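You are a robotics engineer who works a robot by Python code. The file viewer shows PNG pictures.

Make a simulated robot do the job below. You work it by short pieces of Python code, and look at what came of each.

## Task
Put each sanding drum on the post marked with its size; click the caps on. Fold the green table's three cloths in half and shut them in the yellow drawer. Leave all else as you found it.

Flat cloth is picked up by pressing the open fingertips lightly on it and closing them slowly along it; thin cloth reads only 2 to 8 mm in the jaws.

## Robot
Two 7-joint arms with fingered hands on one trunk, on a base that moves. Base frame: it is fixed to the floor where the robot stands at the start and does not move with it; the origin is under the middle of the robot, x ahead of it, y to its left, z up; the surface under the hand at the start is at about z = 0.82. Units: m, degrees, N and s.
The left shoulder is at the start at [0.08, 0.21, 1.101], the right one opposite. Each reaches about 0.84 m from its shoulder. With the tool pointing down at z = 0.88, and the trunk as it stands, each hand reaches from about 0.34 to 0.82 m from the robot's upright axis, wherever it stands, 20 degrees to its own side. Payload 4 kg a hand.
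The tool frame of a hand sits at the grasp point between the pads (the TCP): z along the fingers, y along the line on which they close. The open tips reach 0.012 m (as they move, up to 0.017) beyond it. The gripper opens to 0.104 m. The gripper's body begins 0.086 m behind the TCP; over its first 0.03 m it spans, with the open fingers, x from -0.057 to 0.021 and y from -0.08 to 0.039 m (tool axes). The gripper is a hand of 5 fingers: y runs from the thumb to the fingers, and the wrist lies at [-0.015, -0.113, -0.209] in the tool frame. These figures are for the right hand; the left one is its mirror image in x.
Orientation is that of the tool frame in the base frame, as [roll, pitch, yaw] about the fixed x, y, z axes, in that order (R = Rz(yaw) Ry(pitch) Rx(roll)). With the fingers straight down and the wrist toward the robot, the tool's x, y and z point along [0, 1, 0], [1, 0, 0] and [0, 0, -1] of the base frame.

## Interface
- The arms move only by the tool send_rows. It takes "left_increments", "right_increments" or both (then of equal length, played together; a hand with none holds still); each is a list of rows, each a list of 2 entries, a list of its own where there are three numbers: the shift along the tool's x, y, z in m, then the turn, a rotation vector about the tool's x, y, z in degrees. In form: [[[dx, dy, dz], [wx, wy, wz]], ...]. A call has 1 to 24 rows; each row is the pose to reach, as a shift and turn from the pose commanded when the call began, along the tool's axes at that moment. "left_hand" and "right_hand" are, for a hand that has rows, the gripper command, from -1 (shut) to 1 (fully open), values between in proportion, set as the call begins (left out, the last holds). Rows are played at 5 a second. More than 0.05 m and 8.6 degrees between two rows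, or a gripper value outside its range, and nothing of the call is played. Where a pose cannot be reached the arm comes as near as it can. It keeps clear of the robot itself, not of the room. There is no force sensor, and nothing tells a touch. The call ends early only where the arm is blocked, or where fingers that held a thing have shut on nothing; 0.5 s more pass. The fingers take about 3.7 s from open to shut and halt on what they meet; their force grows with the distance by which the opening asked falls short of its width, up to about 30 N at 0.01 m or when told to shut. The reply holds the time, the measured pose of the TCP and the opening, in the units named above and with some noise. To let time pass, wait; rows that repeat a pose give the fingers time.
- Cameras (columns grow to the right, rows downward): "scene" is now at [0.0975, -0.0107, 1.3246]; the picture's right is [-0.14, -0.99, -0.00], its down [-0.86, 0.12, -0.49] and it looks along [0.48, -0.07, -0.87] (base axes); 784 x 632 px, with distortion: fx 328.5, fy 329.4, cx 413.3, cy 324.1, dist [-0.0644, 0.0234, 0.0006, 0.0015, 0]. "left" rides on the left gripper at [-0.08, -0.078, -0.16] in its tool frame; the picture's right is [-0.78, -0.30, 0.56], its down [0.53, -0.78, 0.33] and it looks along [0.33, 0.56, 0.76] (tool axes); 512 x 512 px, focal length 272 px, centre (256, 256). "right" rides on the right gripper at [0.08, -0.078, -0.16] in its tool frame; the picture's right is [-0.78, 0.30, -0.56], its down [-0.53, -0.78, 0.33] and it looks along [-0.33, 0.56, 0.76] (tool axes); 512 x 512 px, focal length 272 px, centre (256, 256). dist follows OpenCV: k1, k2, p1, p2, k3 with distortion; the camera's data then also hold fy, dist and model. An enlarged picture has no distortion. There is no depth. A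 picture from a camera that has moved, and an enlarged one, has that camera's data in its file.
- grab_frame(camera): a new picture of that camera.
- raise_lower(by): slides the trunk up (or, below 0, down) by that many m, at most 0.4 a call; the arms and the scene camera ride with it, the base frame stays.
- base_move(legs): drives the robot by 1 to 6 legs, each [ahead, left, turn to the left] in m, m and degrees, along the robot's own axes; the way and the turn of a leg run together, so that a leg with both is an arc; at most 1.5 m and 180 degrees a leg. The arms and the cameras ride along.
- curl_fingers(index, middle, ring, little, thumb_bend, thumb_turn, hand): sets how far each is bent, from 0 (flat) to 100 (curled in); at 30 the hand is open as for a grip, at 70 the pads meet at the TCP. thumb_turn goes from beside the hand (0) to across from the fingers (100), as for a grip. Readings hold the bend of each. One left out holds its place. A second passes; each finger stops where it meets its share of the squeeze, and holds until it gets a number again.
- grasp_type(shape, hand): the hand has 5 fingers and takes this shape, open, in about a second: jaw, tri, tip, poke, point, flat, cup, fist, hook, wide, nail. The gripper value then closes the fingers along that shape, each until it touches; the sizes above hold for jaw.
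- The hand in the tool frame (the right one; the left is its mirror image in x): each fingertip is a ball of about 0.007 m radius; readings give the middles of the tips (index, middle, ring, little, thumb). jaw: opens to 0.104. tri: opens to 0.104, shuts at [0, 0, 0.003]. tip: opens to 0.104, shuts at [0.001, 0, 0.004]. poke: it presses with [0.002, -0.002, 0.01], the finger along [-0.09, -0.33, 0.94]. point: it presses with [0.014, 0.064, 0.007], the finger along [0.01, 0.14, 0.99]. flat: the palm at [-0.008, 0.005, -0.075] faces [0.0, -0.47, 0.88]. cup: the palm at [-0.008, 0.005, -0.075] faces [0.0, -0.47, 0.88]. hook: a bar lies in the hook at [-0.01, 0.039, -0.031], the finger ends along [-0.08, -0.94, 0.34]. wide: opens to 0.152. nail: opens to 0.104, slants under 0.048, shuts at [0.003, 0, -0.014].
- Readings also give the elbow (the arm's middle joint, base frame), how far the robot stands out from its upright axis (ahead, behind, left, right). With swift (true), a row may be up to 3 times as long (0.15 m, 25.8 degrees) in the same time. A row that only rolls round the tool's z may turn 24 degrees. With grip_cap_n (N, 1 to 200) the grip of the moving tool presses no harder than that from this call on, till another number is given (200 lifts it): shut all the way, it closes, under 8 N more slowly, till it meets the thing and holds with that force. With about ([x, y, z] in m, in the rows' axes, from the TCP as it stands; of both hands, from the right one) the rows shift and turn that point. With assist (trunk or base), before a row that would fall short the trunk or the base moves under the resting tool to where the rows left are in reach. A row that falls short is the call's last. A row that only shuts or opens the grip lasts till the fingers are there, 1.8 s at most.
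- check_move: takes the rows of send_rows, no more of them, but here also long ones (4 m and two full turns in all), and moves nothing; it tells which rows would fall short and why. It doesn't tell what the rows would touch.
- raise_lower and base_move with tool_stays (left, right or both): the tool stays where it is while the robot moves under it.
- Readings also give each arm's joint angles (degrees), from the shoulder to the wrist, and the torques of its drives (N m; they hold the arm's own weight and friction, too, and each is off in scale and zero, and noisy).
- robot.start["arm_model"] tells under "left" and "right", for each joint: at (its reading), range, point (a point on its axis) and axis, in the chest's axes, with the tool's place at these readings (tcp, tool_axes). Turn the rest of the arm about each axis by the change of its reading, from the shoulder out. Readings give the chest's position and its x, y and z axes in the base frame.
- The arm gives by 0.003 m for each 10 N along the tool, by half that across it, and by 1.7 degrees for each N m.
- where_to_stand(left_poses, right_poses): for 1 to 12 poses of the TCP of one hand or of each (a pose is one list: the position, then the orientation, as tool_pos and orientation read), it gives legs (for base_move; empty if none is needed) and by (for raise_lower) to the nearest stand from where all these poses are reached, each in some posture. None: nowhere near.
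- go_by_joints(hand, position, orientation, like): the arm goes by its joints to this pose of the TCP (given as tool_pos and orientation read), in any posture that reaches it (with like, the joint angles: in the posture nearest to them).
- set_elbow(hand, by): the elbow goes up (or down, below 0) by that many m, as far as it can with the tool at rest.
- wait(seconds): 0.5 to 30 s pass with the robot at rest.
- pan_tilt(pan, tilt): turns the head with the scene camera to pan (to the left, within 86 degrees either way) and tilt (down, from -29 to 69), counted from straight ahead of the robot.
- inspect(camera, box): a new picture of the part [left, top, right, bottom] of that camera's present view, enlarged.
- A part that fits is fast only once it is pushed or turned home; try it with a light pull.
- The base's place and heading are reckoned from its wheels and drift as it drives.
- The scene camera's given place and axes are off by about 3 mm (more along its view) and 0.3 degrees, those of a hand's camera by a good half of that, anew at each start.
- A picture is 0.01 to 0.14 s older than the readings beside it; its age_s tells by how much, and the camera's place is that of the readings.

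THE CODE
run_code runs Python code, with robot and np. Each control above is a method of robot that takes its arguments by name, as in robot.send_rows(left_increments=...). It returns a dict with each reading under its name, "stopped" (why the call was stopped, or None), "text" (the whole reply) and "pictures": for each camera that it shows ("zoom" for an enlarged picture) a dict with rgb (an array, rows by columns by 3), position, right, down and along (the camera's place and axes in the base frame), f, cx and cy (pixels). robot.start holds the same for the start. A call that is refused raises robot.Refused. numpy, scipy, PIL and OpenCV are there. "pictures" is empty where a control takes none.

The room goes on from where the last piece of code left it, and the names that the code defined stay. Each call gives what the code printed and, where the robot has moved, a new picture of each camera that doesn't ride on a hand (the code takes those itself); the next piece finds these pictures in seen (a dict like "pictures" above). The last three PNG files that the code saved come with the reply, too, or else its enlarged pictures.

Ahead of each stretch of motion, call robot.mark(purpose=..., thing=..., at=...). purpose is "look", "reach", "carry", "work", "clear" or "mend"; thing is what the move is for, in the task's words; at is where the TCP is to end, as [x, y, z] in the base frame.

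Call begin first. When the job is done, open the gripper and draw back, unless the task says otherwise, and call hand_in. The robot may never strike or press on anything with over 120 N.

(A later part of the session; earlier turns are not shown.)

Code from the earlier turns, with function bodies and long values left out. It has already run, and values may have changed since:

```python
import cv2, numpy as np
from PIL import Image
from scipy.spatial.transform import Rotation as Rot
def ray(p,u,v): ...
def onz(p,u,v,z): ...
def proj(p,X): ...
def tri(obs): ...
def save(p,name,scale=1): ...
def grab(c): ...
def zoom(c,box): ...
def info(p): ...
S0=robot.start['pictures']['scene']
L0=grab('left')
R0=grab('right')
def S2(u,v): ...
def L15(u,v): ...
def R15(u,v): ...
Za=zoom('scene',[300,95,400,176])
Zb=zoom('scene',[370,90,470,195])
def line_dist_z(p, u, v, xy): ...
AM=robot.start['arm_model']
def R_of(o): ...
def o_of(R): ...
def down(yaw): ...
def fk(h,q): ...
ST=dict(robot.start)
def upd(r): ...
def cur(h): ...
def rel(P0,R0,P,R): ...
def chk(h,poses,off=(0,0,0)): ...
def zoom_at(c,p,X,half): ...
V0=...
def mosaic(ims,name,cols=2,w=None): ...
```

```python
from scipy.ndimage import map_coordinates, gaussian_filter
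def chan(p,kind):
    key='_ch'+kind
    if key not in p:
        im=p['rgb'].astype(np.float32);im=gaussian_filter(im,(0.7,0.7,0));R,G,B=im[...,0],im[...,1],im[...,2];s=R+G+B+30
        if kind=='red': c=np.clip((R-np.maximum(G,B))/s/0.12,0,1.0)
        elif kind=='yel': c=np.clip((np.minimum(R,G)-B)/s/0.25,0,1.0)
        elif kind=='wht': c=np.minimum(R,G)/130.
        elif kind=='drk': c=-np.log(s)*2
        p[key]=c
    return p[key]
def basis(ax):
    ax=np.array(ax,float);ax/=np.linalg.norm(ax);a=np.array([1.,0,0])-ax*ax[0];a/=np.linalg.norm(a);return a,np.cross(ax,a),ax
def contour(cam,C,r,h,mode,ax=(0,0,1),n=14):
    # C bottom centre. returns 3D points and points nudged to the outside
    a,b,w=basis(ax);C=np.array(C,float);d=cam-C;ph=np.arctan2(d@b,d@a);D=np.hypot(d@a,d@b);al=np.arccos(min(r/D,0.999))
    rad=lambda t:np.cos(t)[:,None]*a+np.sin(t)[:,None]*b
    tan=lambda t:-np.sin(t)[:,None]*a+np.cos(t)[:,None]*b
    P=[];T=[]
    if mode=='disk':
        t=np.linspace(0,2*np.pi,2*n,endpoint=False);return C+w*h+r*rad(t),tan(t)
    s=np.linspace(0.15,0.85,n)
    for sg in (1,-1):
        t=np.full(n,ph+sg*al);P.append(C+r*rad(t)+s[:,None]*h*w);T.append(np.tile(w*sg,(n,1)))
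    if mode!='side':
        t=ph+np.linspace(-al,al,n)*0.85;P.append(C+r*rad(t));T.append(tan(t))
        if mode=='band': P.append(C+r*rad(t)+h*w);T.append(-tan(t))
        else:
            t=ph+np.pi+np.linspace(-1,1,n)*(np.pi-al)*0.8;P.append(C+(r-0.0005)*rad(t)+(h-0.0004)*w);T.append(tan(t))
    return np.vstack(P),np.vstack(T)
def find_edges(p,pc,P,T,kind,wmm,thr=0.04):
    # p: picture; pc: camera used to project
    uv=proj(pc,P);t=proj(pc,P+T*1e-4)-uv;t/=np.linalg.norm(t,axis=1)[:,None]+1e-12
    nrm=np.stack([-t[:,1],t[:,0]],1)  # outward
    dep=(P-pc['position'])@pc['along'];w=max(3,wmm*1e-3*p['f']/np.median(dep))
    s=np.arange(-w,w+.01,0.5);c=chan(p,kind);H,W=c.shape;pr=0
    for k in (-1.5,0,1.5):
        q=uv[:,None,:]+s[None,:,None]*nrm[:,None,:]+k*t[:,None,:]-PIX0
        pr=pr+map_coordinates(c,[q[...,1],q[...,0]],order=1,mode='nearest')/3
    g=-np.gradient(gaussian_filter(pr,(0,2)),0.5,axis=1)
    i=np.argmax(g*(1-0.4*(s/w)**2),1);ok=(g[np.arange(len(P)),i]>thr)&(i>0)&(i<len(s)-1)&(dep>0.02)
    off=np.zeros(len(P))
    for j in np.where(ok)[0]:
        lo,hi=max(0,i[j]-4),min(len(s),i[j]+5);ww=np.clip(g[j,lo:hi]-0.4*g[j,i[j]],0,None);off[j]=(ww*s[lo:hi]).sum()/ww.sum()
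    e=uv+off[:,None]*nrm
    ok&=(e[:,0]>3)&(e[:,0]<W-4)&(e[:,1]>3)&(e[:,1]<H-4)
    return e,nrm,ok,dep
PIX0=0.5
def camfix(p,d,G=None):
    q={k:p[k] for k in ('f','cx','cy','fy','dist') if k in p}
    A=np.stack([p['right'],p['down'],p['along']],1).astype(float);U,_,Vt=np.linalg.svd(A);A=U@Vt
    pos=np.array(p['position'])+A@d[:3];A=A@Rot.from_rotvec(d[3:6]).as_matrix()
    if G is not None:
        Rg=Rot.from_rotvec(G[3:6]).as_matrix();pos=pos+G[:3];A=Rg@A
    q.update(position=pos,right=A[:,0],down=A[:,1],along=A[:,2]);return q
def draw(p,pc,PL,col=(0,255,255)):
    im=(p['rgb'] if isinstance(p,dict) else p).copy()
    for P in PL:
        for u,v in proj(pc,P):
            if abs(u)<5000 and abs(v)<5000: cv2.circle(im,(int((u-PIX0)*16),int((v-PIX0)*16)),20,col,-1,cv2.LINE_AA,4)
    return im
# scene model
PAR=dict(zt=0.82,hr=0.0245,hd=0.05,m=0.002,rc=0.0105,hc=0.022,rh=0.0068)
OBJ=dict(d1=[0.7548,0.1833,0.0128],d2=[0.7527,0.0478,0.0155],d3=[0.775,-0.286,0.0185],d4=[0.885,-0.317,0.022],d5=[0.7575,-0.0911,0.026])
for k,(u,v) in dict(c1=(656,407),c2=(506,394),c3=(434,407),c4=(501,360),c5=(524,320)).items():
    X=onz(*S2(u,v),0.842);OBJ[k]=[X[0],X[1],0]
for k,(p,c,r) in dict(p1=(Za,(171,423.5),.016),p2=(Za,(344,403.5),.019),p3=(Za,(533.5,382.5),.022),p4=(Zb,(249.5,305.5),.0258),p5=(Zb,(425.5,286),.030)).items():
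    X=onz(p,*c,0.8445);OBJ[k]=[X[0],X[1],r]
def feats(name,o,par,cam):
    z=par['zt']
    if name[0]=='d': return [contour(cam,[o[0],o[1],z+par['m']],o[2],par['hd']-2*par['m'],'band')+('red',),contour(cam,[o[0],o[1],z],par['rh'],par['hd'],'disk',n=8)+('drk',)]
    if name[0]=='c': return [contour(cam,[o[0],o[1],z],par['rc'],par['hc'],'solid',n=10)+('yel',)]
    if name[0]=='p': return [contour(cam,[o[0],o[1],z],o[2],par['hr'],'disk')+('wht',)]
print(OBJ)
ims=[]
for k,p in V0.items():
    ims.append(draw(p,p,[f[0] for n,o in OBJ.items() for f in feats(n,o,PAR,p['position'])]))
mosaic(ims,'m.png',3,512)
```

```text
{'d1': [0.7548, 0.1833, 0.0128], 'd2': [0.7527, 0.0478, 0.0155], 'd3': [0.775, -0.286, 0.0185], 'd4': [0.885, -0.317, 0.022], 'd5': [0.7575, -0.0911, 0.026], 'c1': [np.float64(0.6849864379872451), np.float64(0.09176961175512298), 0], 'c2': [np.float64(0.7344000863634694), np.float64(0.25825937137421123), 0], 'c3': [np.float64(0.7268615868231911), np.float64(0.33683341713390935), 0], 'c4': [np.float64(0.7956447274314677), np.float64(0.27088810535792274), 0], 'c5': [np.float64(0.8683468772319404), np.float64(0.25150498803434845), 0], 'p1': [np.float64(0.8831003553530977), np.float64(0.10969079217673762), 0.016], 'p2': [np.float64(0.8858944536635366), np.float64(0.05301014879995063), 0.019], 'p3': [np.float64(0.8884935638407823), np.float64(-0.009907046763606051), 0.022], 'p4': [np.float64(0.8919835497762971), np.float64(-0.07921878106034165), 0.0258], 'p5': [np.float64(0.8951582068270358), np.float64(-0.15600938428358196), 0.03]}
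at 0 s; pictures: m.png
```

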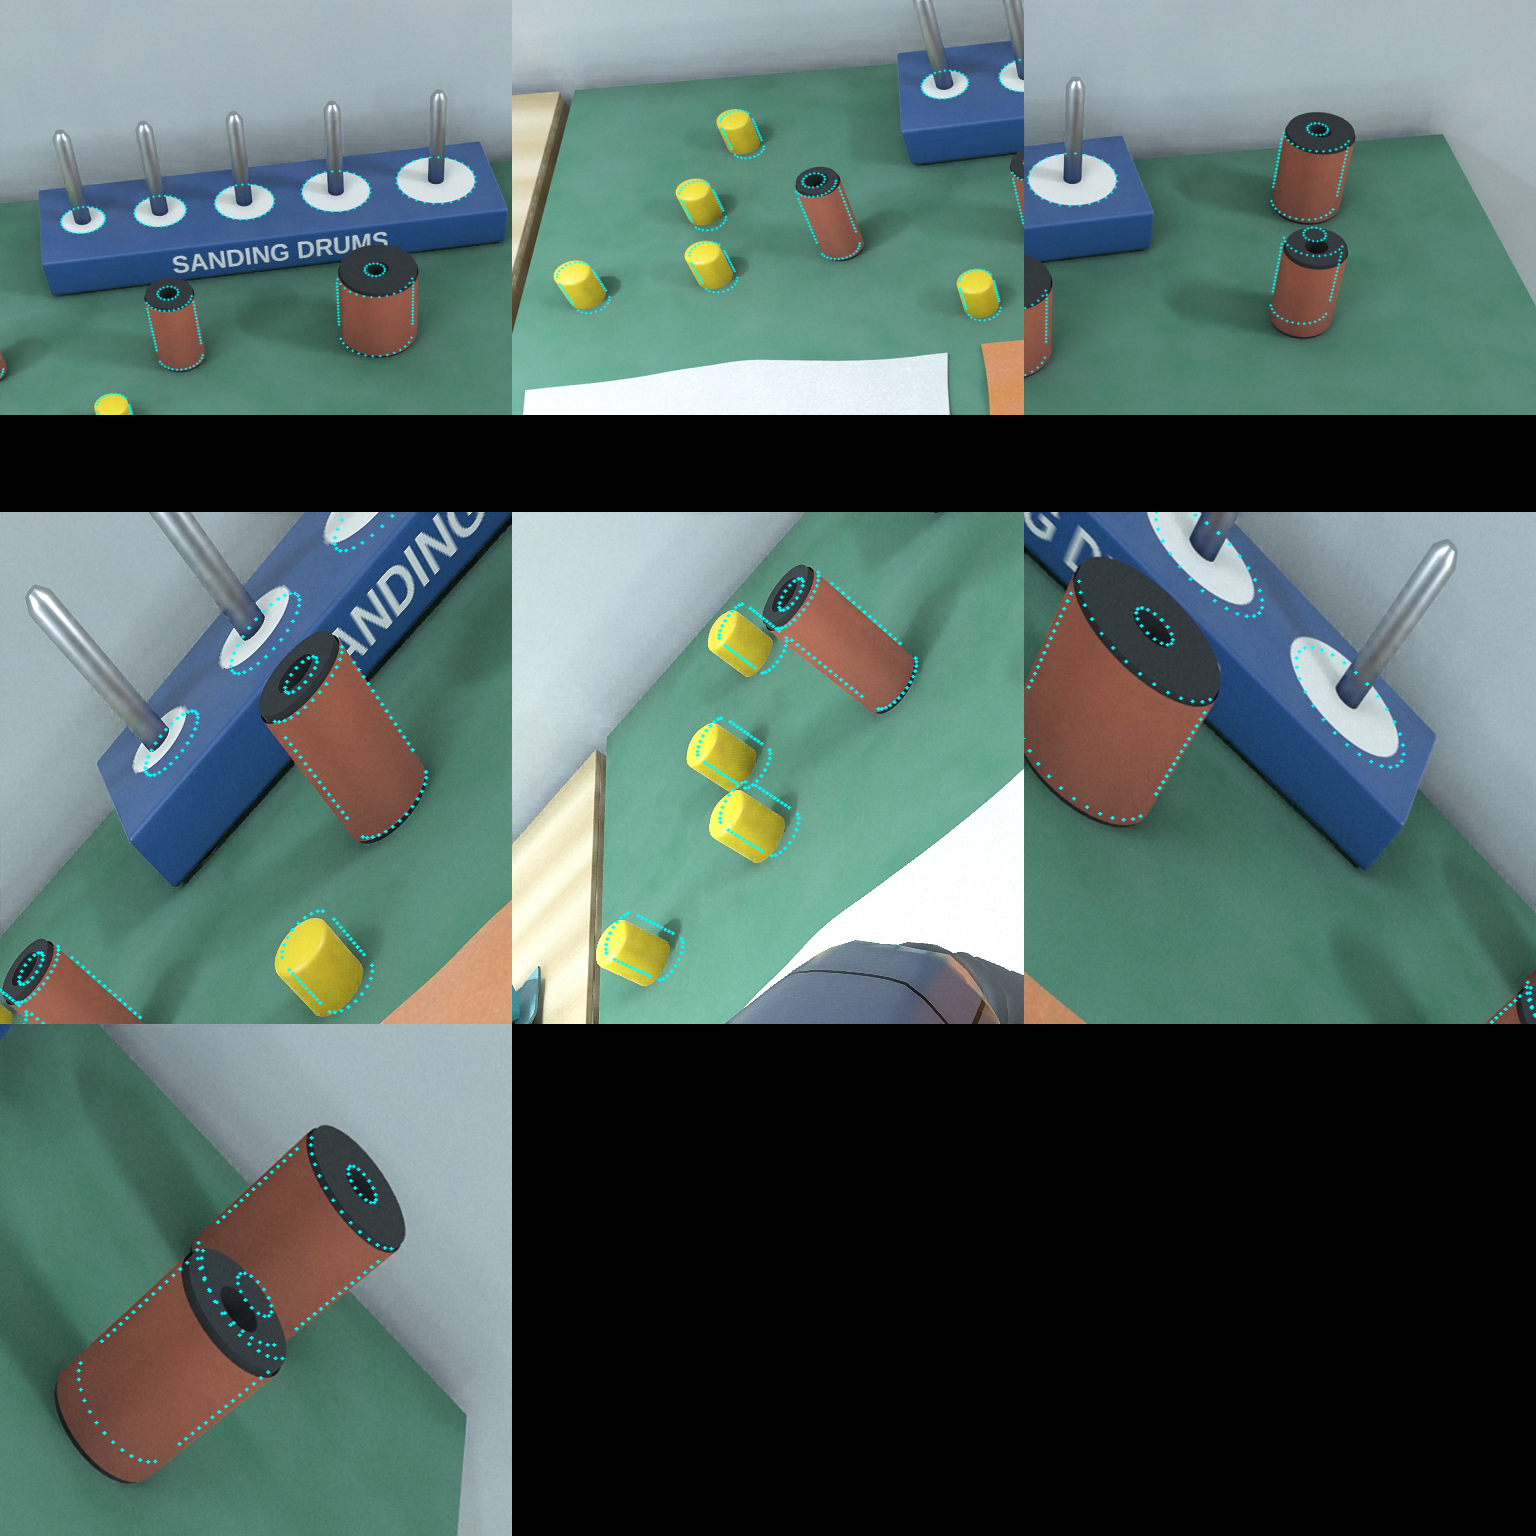

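```python
OBJ['d3'][:2]=[0.764,-0.286]
X={}  # name -> (value array), PRI name -> (mean, sigma)
PRI={}
def addv(k,v,s):
    if k not in X: X[k]=np.array(v,float).reshape(-1);PRI[k]=(X[k].copy(),np.ones(len(X[k]))*np.array(s,float))
for k,v in PAR.items(): addv(k,[v],0.005)
for k,v in OBJ.items(): addv(k,v,0.03)
D2R=np.pi/180
addv('cam_scene',np.zeros(6),[.002,.002,.004]+[.25*D2R]*3)
for c in('left','right'): addv('cam_'+c,np.zeros(6),[.0012,.0012,.002]+[.17*D2R]*3)
PICS=[]
EPOCH=0
def addpic(p,grp,objs):
    p['grp']=grp;p['objs']=list(objs);p['ep']=EPOCH
    addv('g_'+grp,np.zeros(6),[.0004]*3+[.04*D2R]*3);PICS.append(p)
def camof(p,XX=None):
    XX=XX or X
    q=camfix(p,XX['cam_'+p['cam']],XX.get('g_'+p.get('grp','')))
    e=XX.get('ep%d'%p.get('ep',EPOCH))
    if e is not None:
        Rg=Rot.from_rotvec(e[3:]).as_matrix();c=np.array([0.2,0,0.82]);q['position']=Rg@(q['position']-c)+c+e[:3]
        for k in('right','down','along'): q[k]=Rg@q[k]
    return q
def parof(XX): return {k:XX[k][0] for k in PAR}
def bundle(pics,wins=(5,3,1.5,1),free=None,verbose=True):
    from scipy.sparse import lil_matrix
    for w in wins:
        obs=[]
        for p in pics:
            pc=camof(p)
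            for n in p['objs']:
                for j,(P,T,kind) in enumerate(feats(n,X[n],parof(X),pc['position'])):
                    uv=proj(pc,P);H,W=p['rgb'].shape[:2]
                    if not((uv[:,0]>0)&(uv[:,0]<W)&(uv[:,1]>0)&(uv[:,1]<H)).any(): continue
                    if kind=='drk' and w>2: continue
                    e,nrm,ok,dep=find_edges(p,pc,P,T,kind,w)
                    if ok.sum()>=5: obs.append((p,n,j,e[ok],nrm[ok],ok,dep[ok]/p['f']))
        keys=[k for k in X if (free is None or k in free)]
        idx={};o=0
        for k in keys: idx[k]=np.arange(o,o+len(X[k]));o+=len(X[k])
        sig=0.0004*max(w,1)
        def one(ob,XX):
            p,n,j,e,nrm,ok,sc=ob;pc=camof(p,XX);P=feats(n,XX[n],parof(XX),pc['position'])[j][0][ok]
            return ((proj(pc,P)-e)*nrm).sum(1)*sc
        for it in range(2):
            Hs=np.zeros((o,o));g=np.zeros(o);allr=[]
            for ob in obs:
                p,n=ob[0],ob[1];r=one(ob,X);allr.append(r)
                dep=[k for k in [n,'cam_'+p['cam'],'g_'+p['grp'],'ep%d'%p['ep']]+list(PAR) if k in idx]
                J=[];ii=[]
                for k in dep:
                    for a in range(len(X[k])):
                        X[k][a]+=1e-6;J.append((one(ob,X)-r)/1e-6);X[k][a]-=1e-6;ii.append(idx[k][a])
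                if not J: continue
                J=np.array(J).T;wt=1/(1+(r/(sig*0.8))**2)/sig**2
                Hs[np.ix_(ii,ii)]+=J.T@(J*wt[:,None]);g[ii]+=J.T@(wt*r)
            for k in keys:
                m,s=PRI[k];Hs[idx[k],idx[k]]+=1/s**2;g[idx[k]]+=(X[k]-m)/s**2
            dx=-np.linalg.solve(Hs,g)
            for k in keys: X[k]+=dx[idx[k]]
        if verbose: print('win',w,'n',sum(map(len,allr)),'med |r| mm',np.median(np.abs(np.concatenate(allr)))*1e3)
    C=np.linalg.inv(Hs);return {k:np.sqrt(np.diag(C)[idx[k]]) for k in keys}
ALL=list(OBJ)
for k,p in V0.items(): addpic(p,'0'+p['cam'],ALL)
import time;t=time.time()
sd=bundle(PICS,wins=(6,4,2,1,1));print(time.time()-t)
def show(keys=None):
    for k in (keys or X):
        if k in sd: print(k,X[k]*(1000),'+-',np.round(sd[k]*1000,2))
show()
def overlay(pics,name='m.png',cols=3,w=512):
    mosaic([draw(p,camof(p),[f[0] for n in p['objs'] for f in feats(n,X[n],parof(X),p['position'])]) for p in pics],name,cols,w)
overlay(PICS)
```

```text
win 6 n 1320 med |r| mm 0.13608445843569775
win 4 n 1336 med |r| mm 0.05688157238727482
win 2 n 1511 med |r| mm 0.04614039671937467
win 1 n 1509 med |r| mm 0.03971469375267156
win 1 n 1509 med |r| mm 0.039070119386323585
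2.525202751159668
zt [820.7969] +- [1.98]
hr [28.346] +- [0.28]
hd [49.9004] +- [0.33]
m [1.6759] +- [0.06]
rc [10.8971] +- [0.07]
hc [19.6256] +- [0.15]
rh [6.9451] +- [0.06]
d1 [748.0972 182.2813  13.2306] +- [3.04 1.9  0.1 ]
d2 [746.757   48.6073  16.2663] +- [3.   1.33 0.11]
d3 [ 758.2791 -281.1328   19.2134] +- [3.12 1.9  0.13]
d4 [ 877.1536 -314.9695   22.7208] +- [3.89 2.18 0.16]
d5 [752.8825 -91.4984  26.7474] +- [3.03 1.21 0.18]
c1 [682.1333  94.2305   0.    ] +- [ 2.62  1.43 30.  ]
c2 [731.8007 262.4226   0.    ] +- [ 2.98  2.32 30.  ]
c3 [724.3185 340.2814   0.    ] +- [ 2.97  2.77 30.  ]
c4 [794.5381 275.0334   0.    ] +- [ 3.37  2.43 30.  ]
c5 [866.0516 256.0954   0.    ] +- [ 3.81  2.38 30.  ]
p1 [869.4043 110.335   15.7032] +- [3.81 1.69 0.12]
p2 [872.4381  54.3193  18.7242] +- [3.82 1.5  0.14]
p3 [875.612   -7.6557  21.6938] +- [3.83 1.37 0.17]
p4 [879.1857 -76.0957  25.2146] +- [3.86 1.36 0.19]
p5 [ 883.1788 -151.982    29.1968] +- [3.9  1.51 0.2 ]
cam_scene [ 0.9844  2.61   -0.5714 -0.6354 -1.417  -3.418 ] +- [1.08 1.16 2.45 1.53 1.39 1.8 ]
cam_left [-0.2362 -0.6111  1.281  -3.4262  4.3171  1.2979] +- [0.93 0.91 1.35 1.45 1.17 1.59]
cam_right [ 0.1658 -0.4125 -0.5566 -2.4718 -2.2395  1.3891] +- [0.99 0.9  1.31 1.49 1.26 1.63]
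g_0scene [-0.0986 -0.0256 -0.0459 -0.0086  0.0176  0.0941] +- [0.4  0.39 0.4  0.69 0.69 0.69]
g_0left [ 0.089   0.0014 -0.0016 -0.0902  0.2989 -0.0282] +- [0.39 0.39 0.39 0.68 0.68 0.69]
g_0right [ 0.0286  0.0177  0.0425  0.0979  0.1473 -0.0934] +- [0.39 0.39 0.39 0.68 0.68 0.69]
at 0 s; pictures: m.png
```

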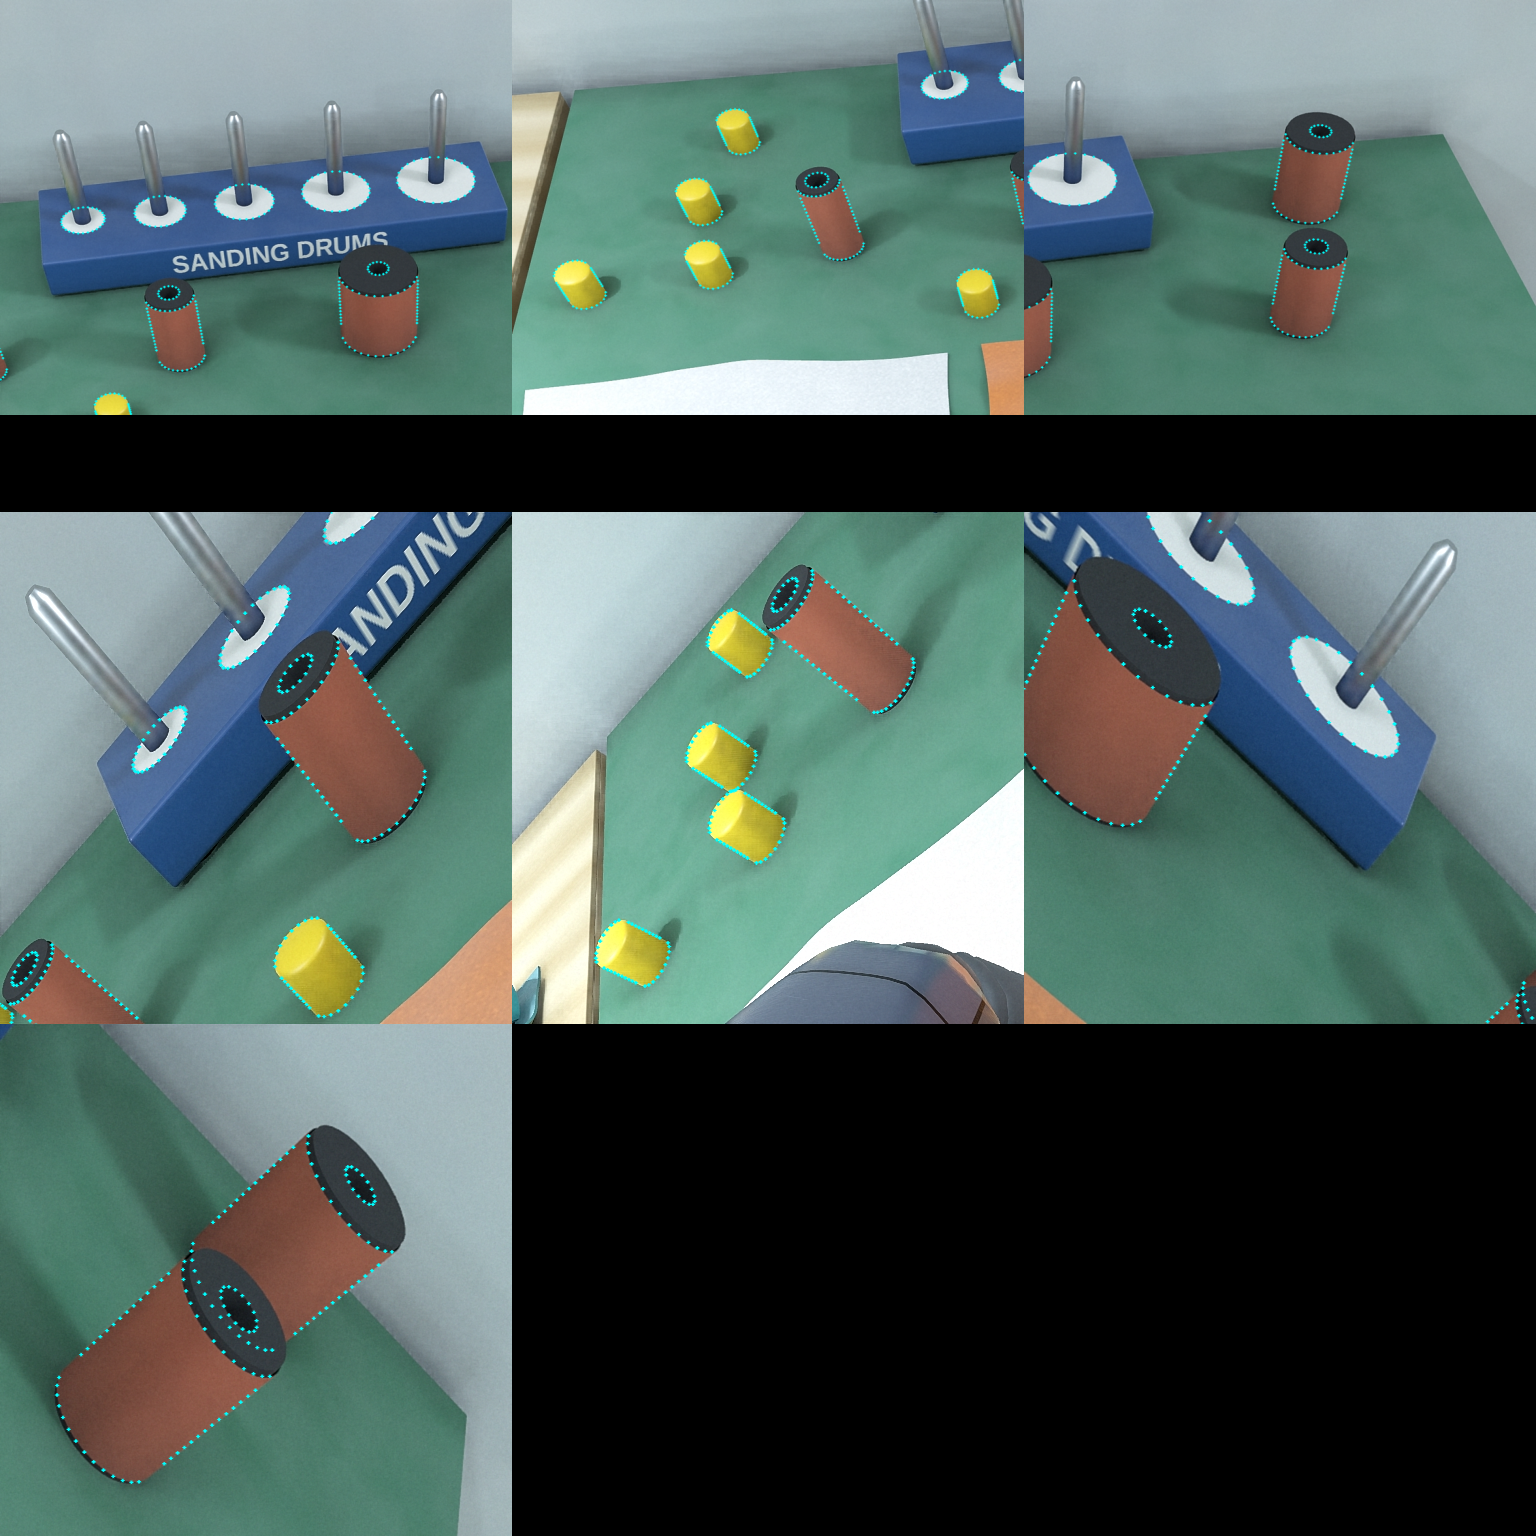

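```python
def brief(r,hands=('left','right')):
    upd(r)
    print('t',r.get('time_s'),'stopped',r.get('stopped'))
    for h in hands:
        print(' ',h,r.get(h+'_tool_pos'),r.get(h+'_orientation'),'w',r.get(h+'_grip_width'),'elb',r.get(h+'_elbow'),'q',r.get(h+'_joint angles'))
robot.mark(purpose='reach',thing='sanding drums',at=[0.607,-0.26,0.96])
r=robot.raise_lower(by=0.07);brief(r)
r=robot.base_move(legs=[[0.18,-0.03,0]]);brief(r);print(r['text'])
```

```text
t 1.4 stopped None
  left [0.4117, 0.1174, 0.923] [-180.0, -0.2, 90.1] w 0.1037 elb [0.103, 0.051, 0.917] q [-75.1, 33.8, 65.3, 126.9, -32.4, -97.5, -14.1]
  right [0.4269, -0.2299, 0.9587] [-179.9, -0.1, 90.1] w 0.1037 elb [0.164, -0.43, 0.984] q [64.5, 52.9, -68.3, 126.5, 41.0, -98.4, 36.4]
t 3.6 stopped None
  left [0.5853, 0.0875, 0.9236] [179.9, -0.2, 90.0] w 0.1037 elb [0.277, 0.021, 0.917] q [-75.2, 33.8, 65.3, 127.0, -32.4, -97.6, -14.1]
  right [0.6003, -0.2596, 0.9594] [-179.9, -0.1, 90.1] w 0.1037 elb [0.338, -0.46, 0.984] q [64.4, 53.0, -68.2, 126.6, 41.1, -98.5, 36.5]
time_s: 3.6
left_tool_pos: [0.5853, 0.0875, 0.9236]
left_orientation: [179.9, -0.2, 90.0]
left_grip_width: 0.1037
left_shape: jaw
left_bend: [30.0, 30.0, 30.0, 30.0, 30.0, 97.0]
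left_fingertips: [[-0.0061, 0.0583, 0.0029], [0.011, 0.0594, 0.0042], [0.0283, 0.0596, 0.0005], [0.0434, 0.0572, -0.0194], [0.0003, -0.0591, 0.0021]]
left_joint angles: [-75.2, 33.8, 65.3, 127.0, -32.4, -97.6, -14.1]
left_joint torques: [-0.55, 5.56, -0.93, 3.49, 0.16, 0.83, 0.09]
left_elbow: [0.277, 0.021, 0.917]
right_tool_pos: [0.6003, -0.2596, 0.9594]
right_orientation: [-179.9, -0.1, 90.1]
right_grip_width: 0.1037
right_shape: jaw
right_bend: [30.0, 30.0, 30.0, 30.0, 30.0, 97.0]
right_fingertips: [[0.006, 0.0577, 0.0031], [-0.011, 0.0586, 0.0043], [-0.0281, 0.0592, -0.0003], [-0.0435, 0.0568, -0.0185], [0.0005, -0.0591, 0.0021]]
right_joint angles: [64.4, 53.0, -68.2, 126.6, 41.1, -98.5, 36.5]
right_joint torques: [0.64, 8.39, 4.13, 2.63, -0.46, 0.64, -0.02]
right_elbow: [0.338, -0.46, 0.984]
trunk travel left (down, up): [-0.546, 0.294]
robot x, y, heading: [0.1724, -0.0296, -0.2]
stands out: [0.5, 0.27, 0.29, 0.51]
chest position: [0.1761, -0.0307, 1.1709]
chest axes: [[1.0, -0.0006, -0.0017], [0.0006, 1.0, 0.001], [0.0017, -0.001, 1.0]]
head pan, tilt: [-8.2, 60.7]
at 4 s; pictures: scene
```

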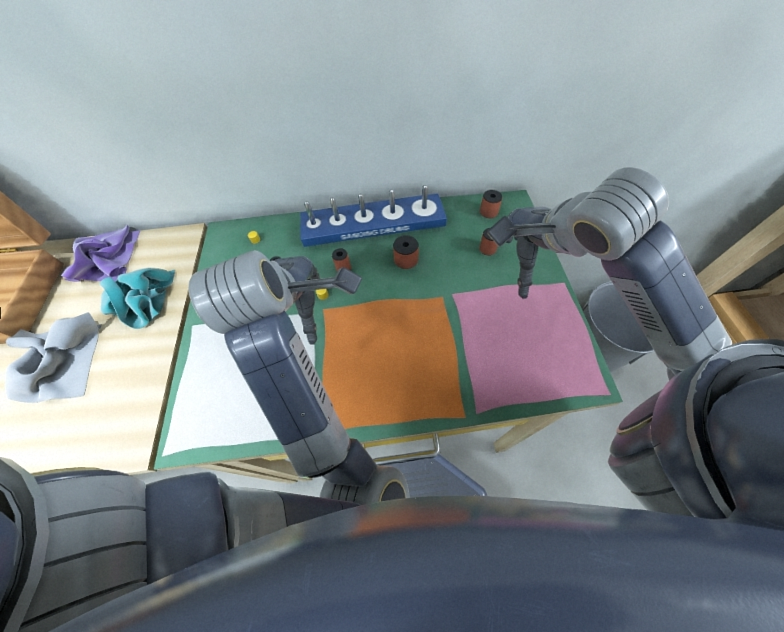

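```python
addv('ep0',np.zeros(6),[.005,.005,.0005,.03*D2R,.03*D2R,.5*D2R])
EPOCH=1
S1=grab('scene');L1=grab('left');R1=grab('right')
V1=dict(
 s_rack=zoom_at('scene',S1,[0.84,-0.02,0.86],62),
 s_left=zoom_at('scene',S1,[0.82,0.2,0.84],56),
 s_right=zoom_at('scene',S1,[0.83,-0.28,0.85],53),
 l_a=zoom_at('left',L1,[0.82,0.05,0.86],95),
 l_b=zoom_at('left',L1,[0.77,0.24,0.84],85),
 l_c=zoom_at('left',L1,[0.70,0.07,0.84],75),
 r_a=zoom_at('right',R1,[0.84,-0.12,0.86],85),
 r_b=zoom_at('right',R1,[0.82,-0.30,0.85],65))
mosaic([L1,R1]+list(V1.values()),'m.png',4,400)
```

```text
at 4 s; pictures: m.png
```

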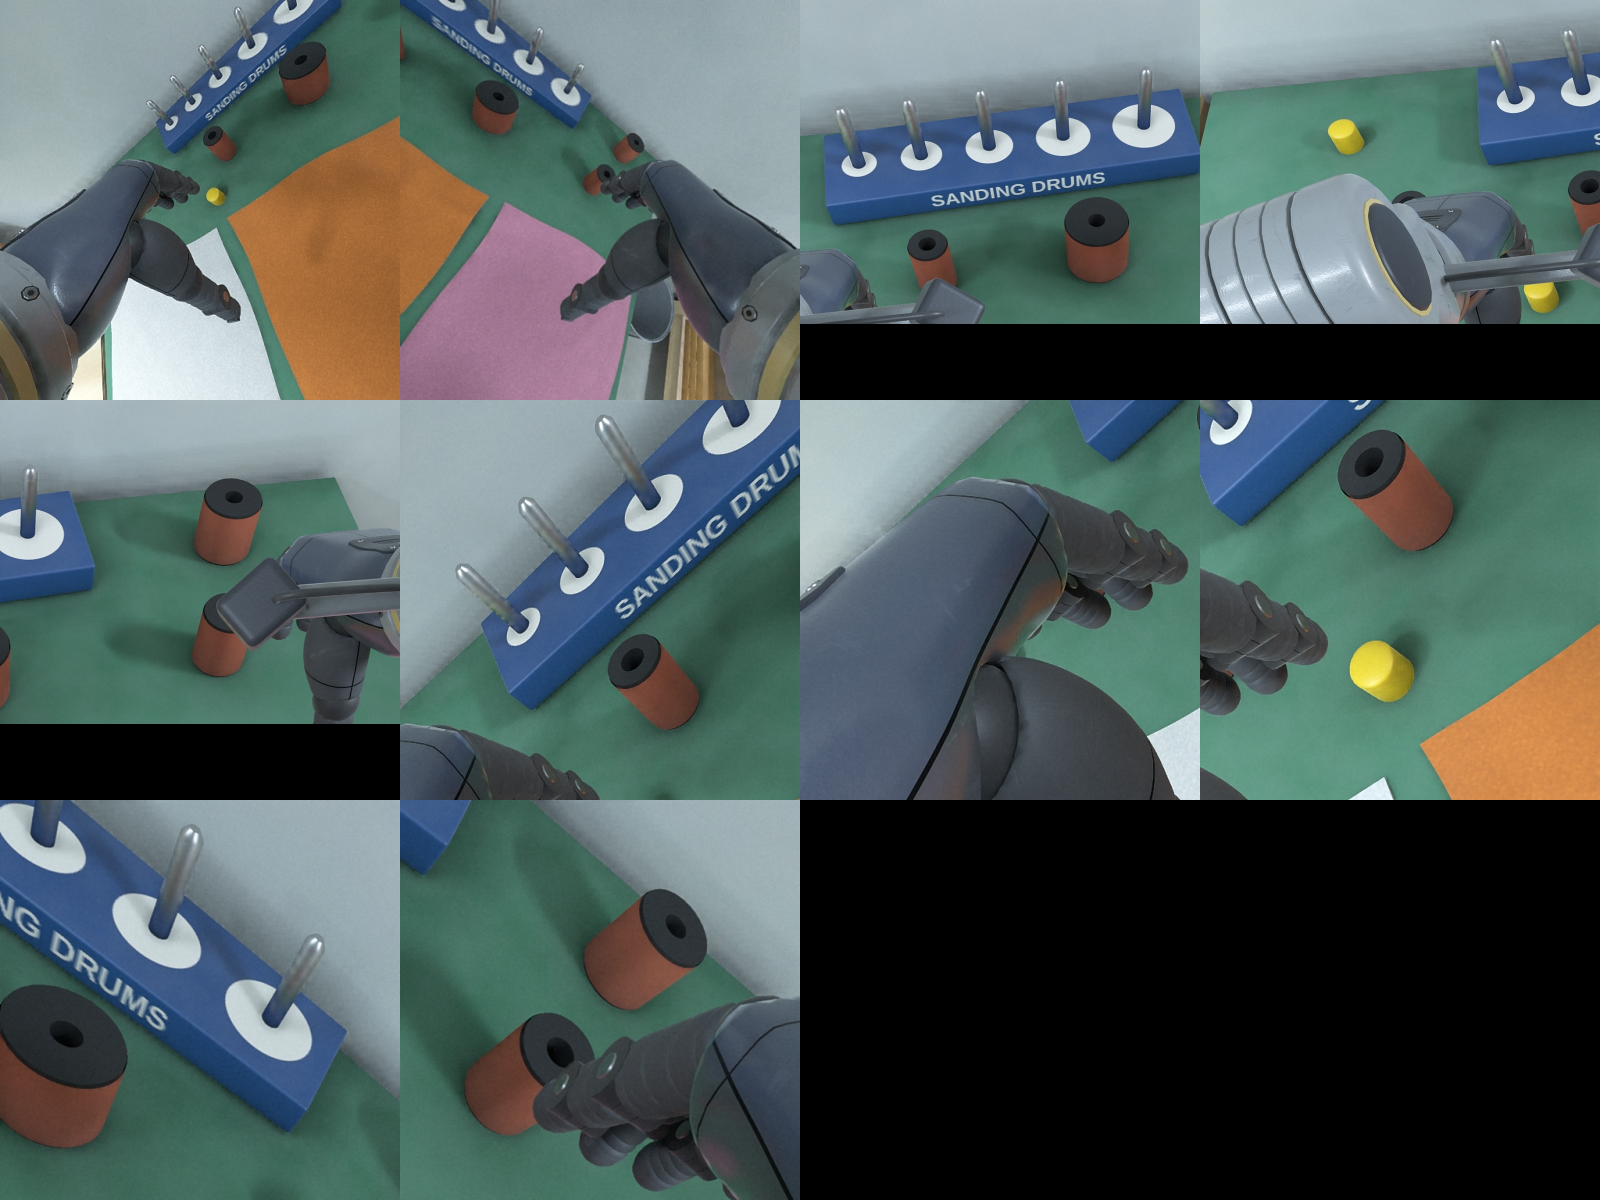

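```python
PS=['p1','p2','p3','p4','p5']
V1['l_d']=zoom_at('left',L1,[0.82,-0.08,0.86],90)
V1['r_c']=zoom_at('right',R1,[0.82,0.0,0.86],70)
vis=dict(s_rack=PS+['d2','d5'],s_left=['p1','p2','c5'],s_right=['p5','d4','d3'],l_a=PS+['d2'],l_c=['d2','c1'],l_d=PS+['d5'],r_a=PS+['d5'],r_b=['d4','d3'],r_c=PS+['d5'])
for k,o in vis.items(): addpic(V1[k],'1'+V1[k]['cam'],o)
bundle([V1[k] for k in vis],wins=(8,5),free=ALL)
sd=bundle(PICS,wins=(6,4,2,1,1));show()
overlay([V1[k] for k in vis])
```

```text
win 8 n 1076 med |r| mm 0.09037529324782917
win 5 n 1083 med |r| mm 0.08553160479848873
win 6 n 2407 med |r| mm 0.07084027864191804
win 4 n 2418 med |r| mm 0.05081484924377577
win 2 n 2751 med |r| mm 0.0449259549085841
win 1 n 2749 med |r| mm 0.04101853855694828
win 1 n 2748 med |r| mm 0.0406351348114004
zt [820.4212] +- [1.95]
hr [28.2883] +- [0.19]
hd [49.8923] +- [0.27]
m [1.6173] +- [0.05]
rc [10.9217] +- [0.06]
hc [19.5998] +- [0.12]
rh [6.9463] +- [0.05]
d1 [746.1299 181.7189  13.2493] +- [1.8  1.69 0.08]
d2 [744.801   47.9118  16.2939] +- [1.73 1.18 0.09]
d3 [ 756.325  -282.3279   19.2412] +- [1.81 1.44 0.11]
d4 [ 875.2189 -316.2488   22.7408] +- [2.36 1.66 0.12]
d5 [750.9167 -92.361   26.7948] +- [1.74 0.98 0.14]
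c1 [680.122   93.6237   0.    ] +- [ 1.49  1.3  30.  ]
c2 [729.7756 261.9069   0.    ] +- [ 1.79  2.04 30.  ]
c3 [722.3029 339.8137   0.    ] +- [ 1.82  2.41 30.  ]
c4 [792.4948 274.4463   0.    ] +- [ 2.05  2.12 30.  ]
c5 [863.9422 255.409    0.    ] +- [ 2.35  2.08 30.  ]
p1 [867.4627 109.6014  15.6965] +- [2.32 1.49 0.09]
p2 [870.4829  53.5277  18.7346] +- [2.32 1.31 0.11]
p3 [873.6935  -8.5139  21.7253] +- [2.32 1.18 0.12]
p4 [877.3015 -77.0304  25.2316] +- [2.34 1.12 0.14]
p5 [ 881.2825 -153.0184   29.2217] +- [2.36 1.19 0.16]
cam_scene [ 0.8111  2.6431 -1.0593 -0.999  -1.017  -3.6826] +- [0.99 0.97 2.09 1.06 1.18 1.69]
cam_left [-0.2891 -0.6036  1.3576 -3.7396  4.6855  1.5554] +- [0.89 0.87 1.28 1.28 1.01 1.51]
cam_right [ 0.2506 -0.3873 -0.359  -2.4949 -2.3363  1.1591] +- [0.94 0.86 1.26 1.29 1.05 1.53]
g_0scene [ 0.0377 -0.0061  0.0104 -0.0049  0.0665  0.0532] +- [0.34 0.35 0.34 0.54 0.56 0.58]
g_0left [ 0.0191  0.013  -0.0074 -0.1476  0.1938  0.1443] +- [0.34 0.34 0.33 0.58 0.58 0.6 ]
g_0right [-0.0726 -0.0095  0.1173 -0.0277  0.2612 -0.1711] +- [0.34 0.35 0.34 0.57 0.59 0.6 ]
ep0 [-2.4574 -0.4036  0.1878 -0.1272  0.2772 -0.7159] +- [0.99 0.55 0.38 0.41 0.43 0.64]
g_1scene [-0.1388 -0.0121 -0.0527 -0.0145 -0.0379  0.0418] +- [0.34 0.35 0.34 0.54 0.56 0.58]
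g_1left [ 0.0727 -0.0056  0.0064  0.0545  0.1344 -0.1804] +- [0.34 0.34 0.33 0.58 0.58 0.6 ]
g_1right [ 0.1061  0.0159 -0.0767  0.1224 -0.106   0.0882] +- [0.34 0.34 0.34 0.57 0.6  0.6 ]
at 4 s; pictures: m.png
```

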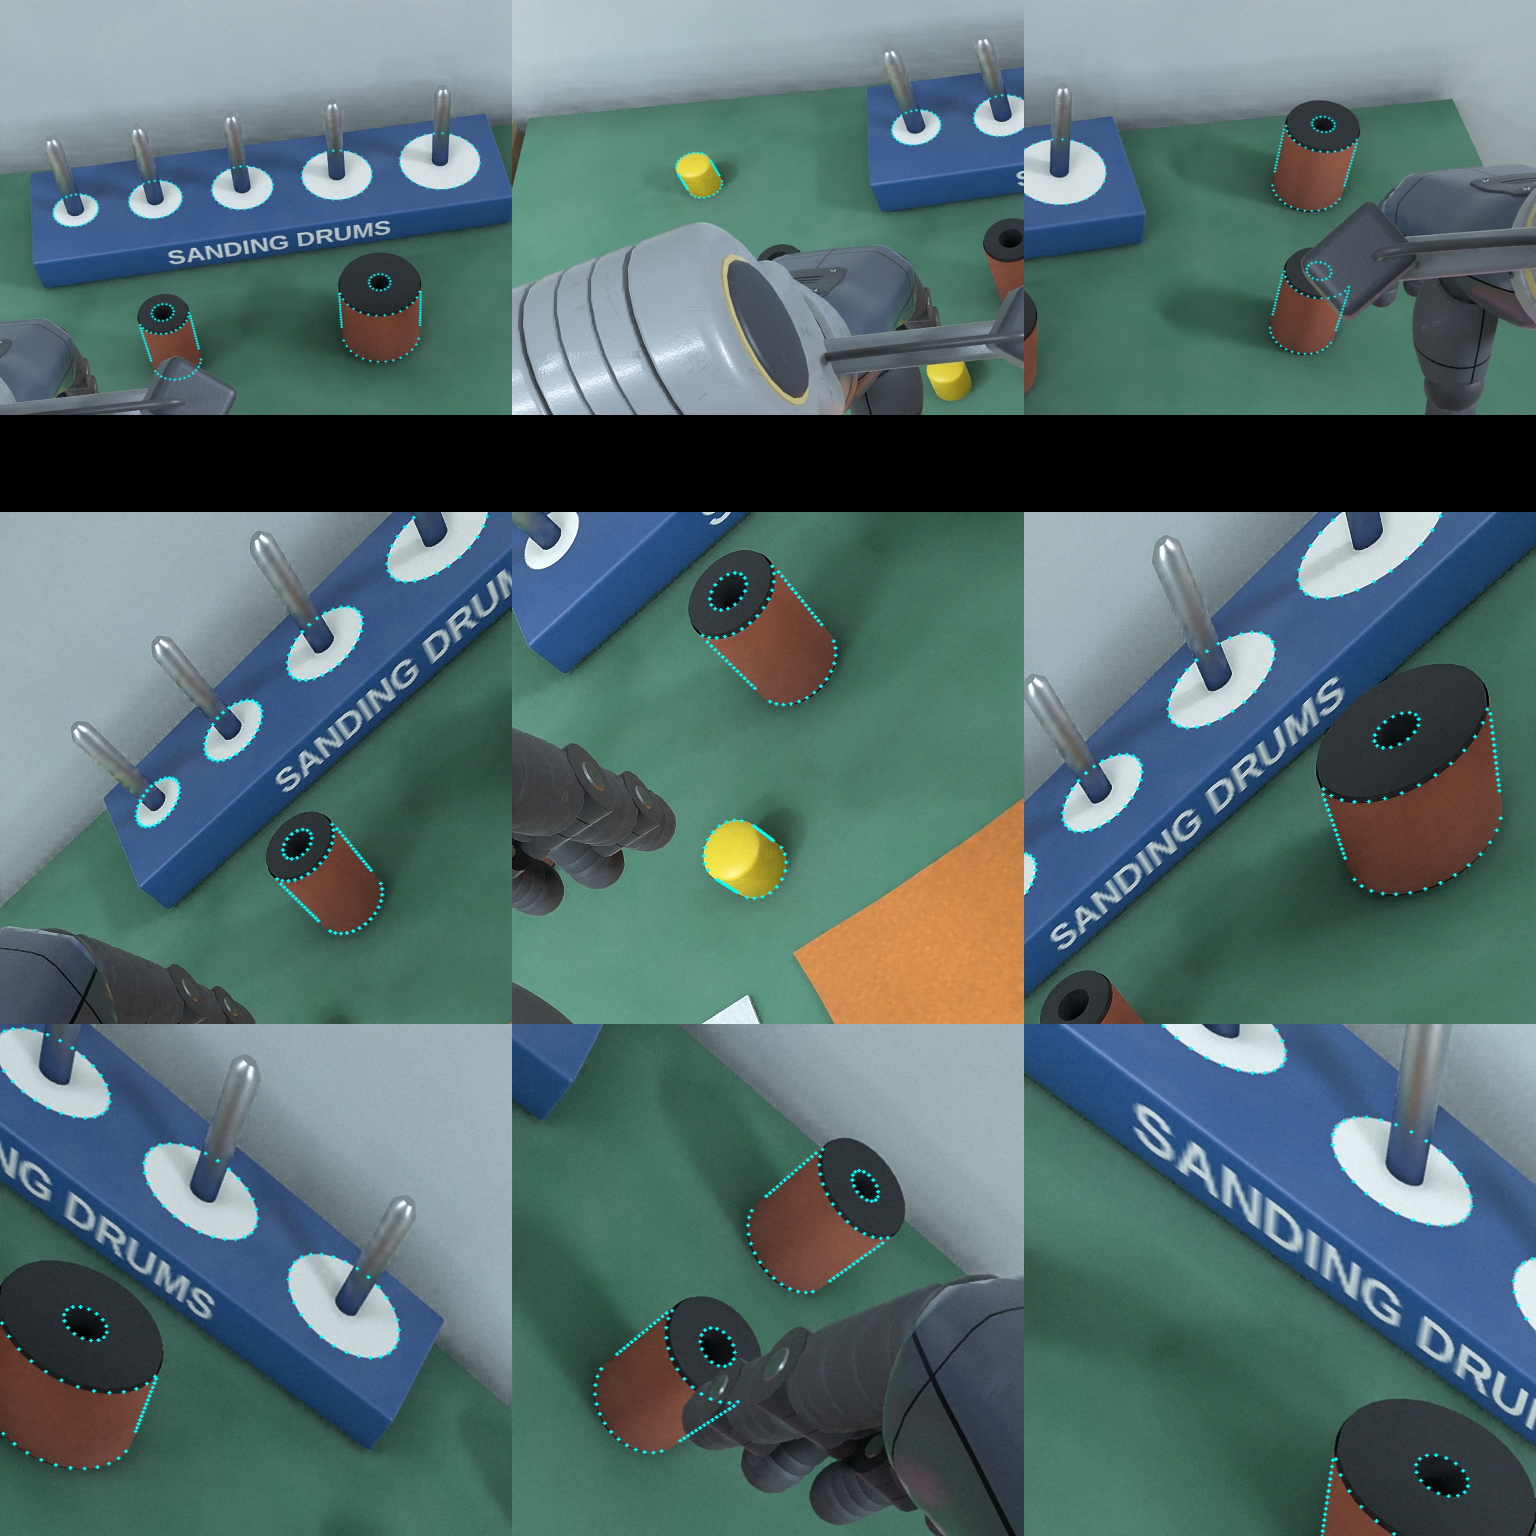

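```python
ZR=X['zt'][0]+X['hr'][0]
pz=zoom_at('right',R1,[X['p5'][0],X['p5'][1],0.885],43);pz['grp']='1right';pz['ep']=1
pc=camof(pz)
def ring(xy,z,r,n=24):
    t=np.linspace(0,2*np.pi,n,endpoint=False);return np.stack([xy[0]+r*np.cos(t),xy[1]+r*np.sin(t),np.full(n,z)],1)
big=cv2.resize(pz['rgb'],None,fx=2,fy=2,interpolation=cv2.INTER_CUBIC)
pc2=dict(pc);pc2['f']*=2;pc2['cx']*=2;pc2['cy']*=2
im=draw(big,pc2,[ring(X['p5'],ZR,0.006),ring(X['p5'],ZR+0.056,0.006),ring(X['p5'],ZR+0.062,0.003)],(255,0,0))
save(im,'m.png')
S1['cam']='scene';S1['grp']='1scene';S1['ep']=1
pc=camof(S1)
print([onz(pc,u,v,0.8204) for u,v in [(206,224),(527,190),(621,402),(156,470)]])
```

```text
[array([0.9397, 0.3879, 0.8204]), array([ 0.9441, -0.4386,  0.8204]), array([ 0.3745, -0.4336,  0.8204]), array([0.3713, 0.3759, 0.8204])]
at 4 s; pictures: m.png
```

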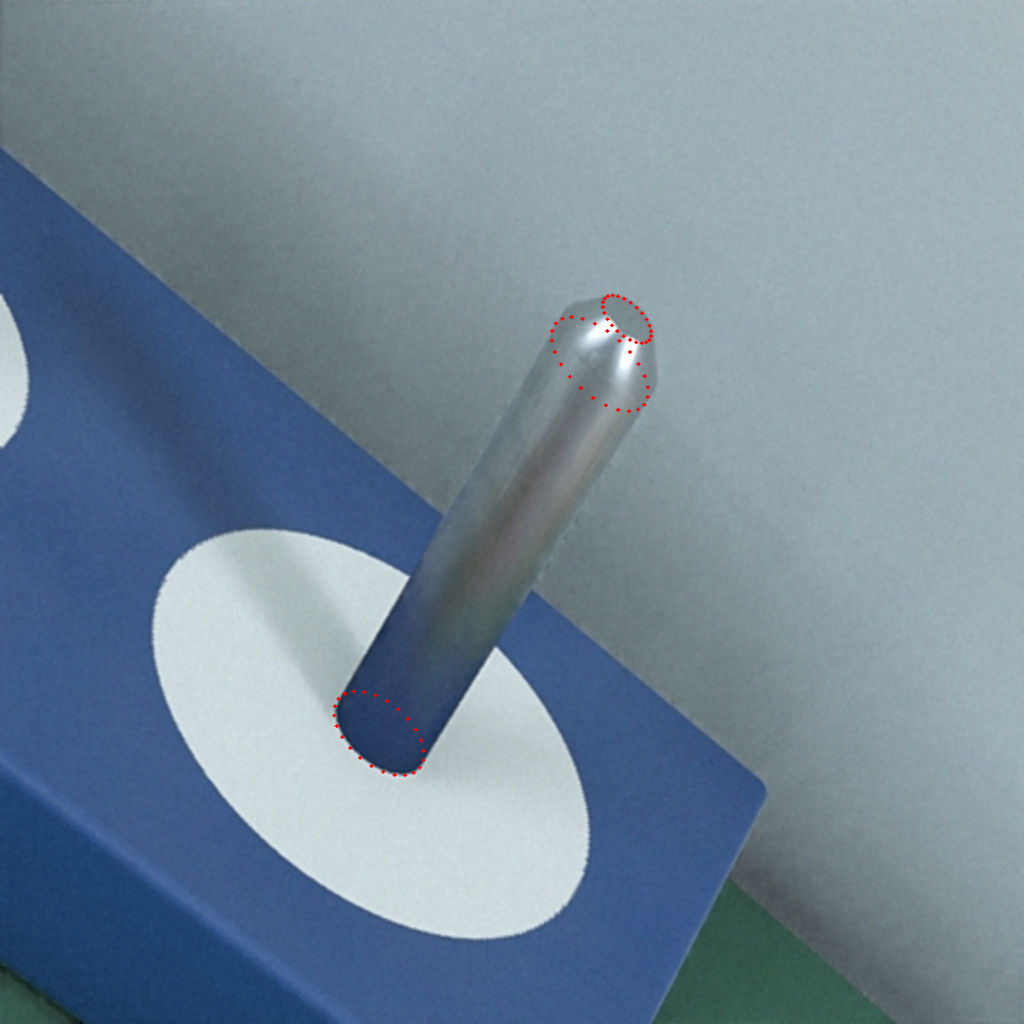

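```python
z1=zoom('scene',[520,120,784,400]);z2=zoom('scene',[0,150,300,330])
def stretch(im):
    im=im.astype(np.float32);g=gaussian_filter(im,(1.5,1.5,0));b=gaussian_filter(im,(25,25,0));return np.clip((g-b)*8+128,0,255).astype(np.uint8)
mosaic([z1,z2,stretch(S1['rgb']),stretch(S0['rgb'])],'m.png',2)
```

```text
at 4 s; pictures: m.png
```

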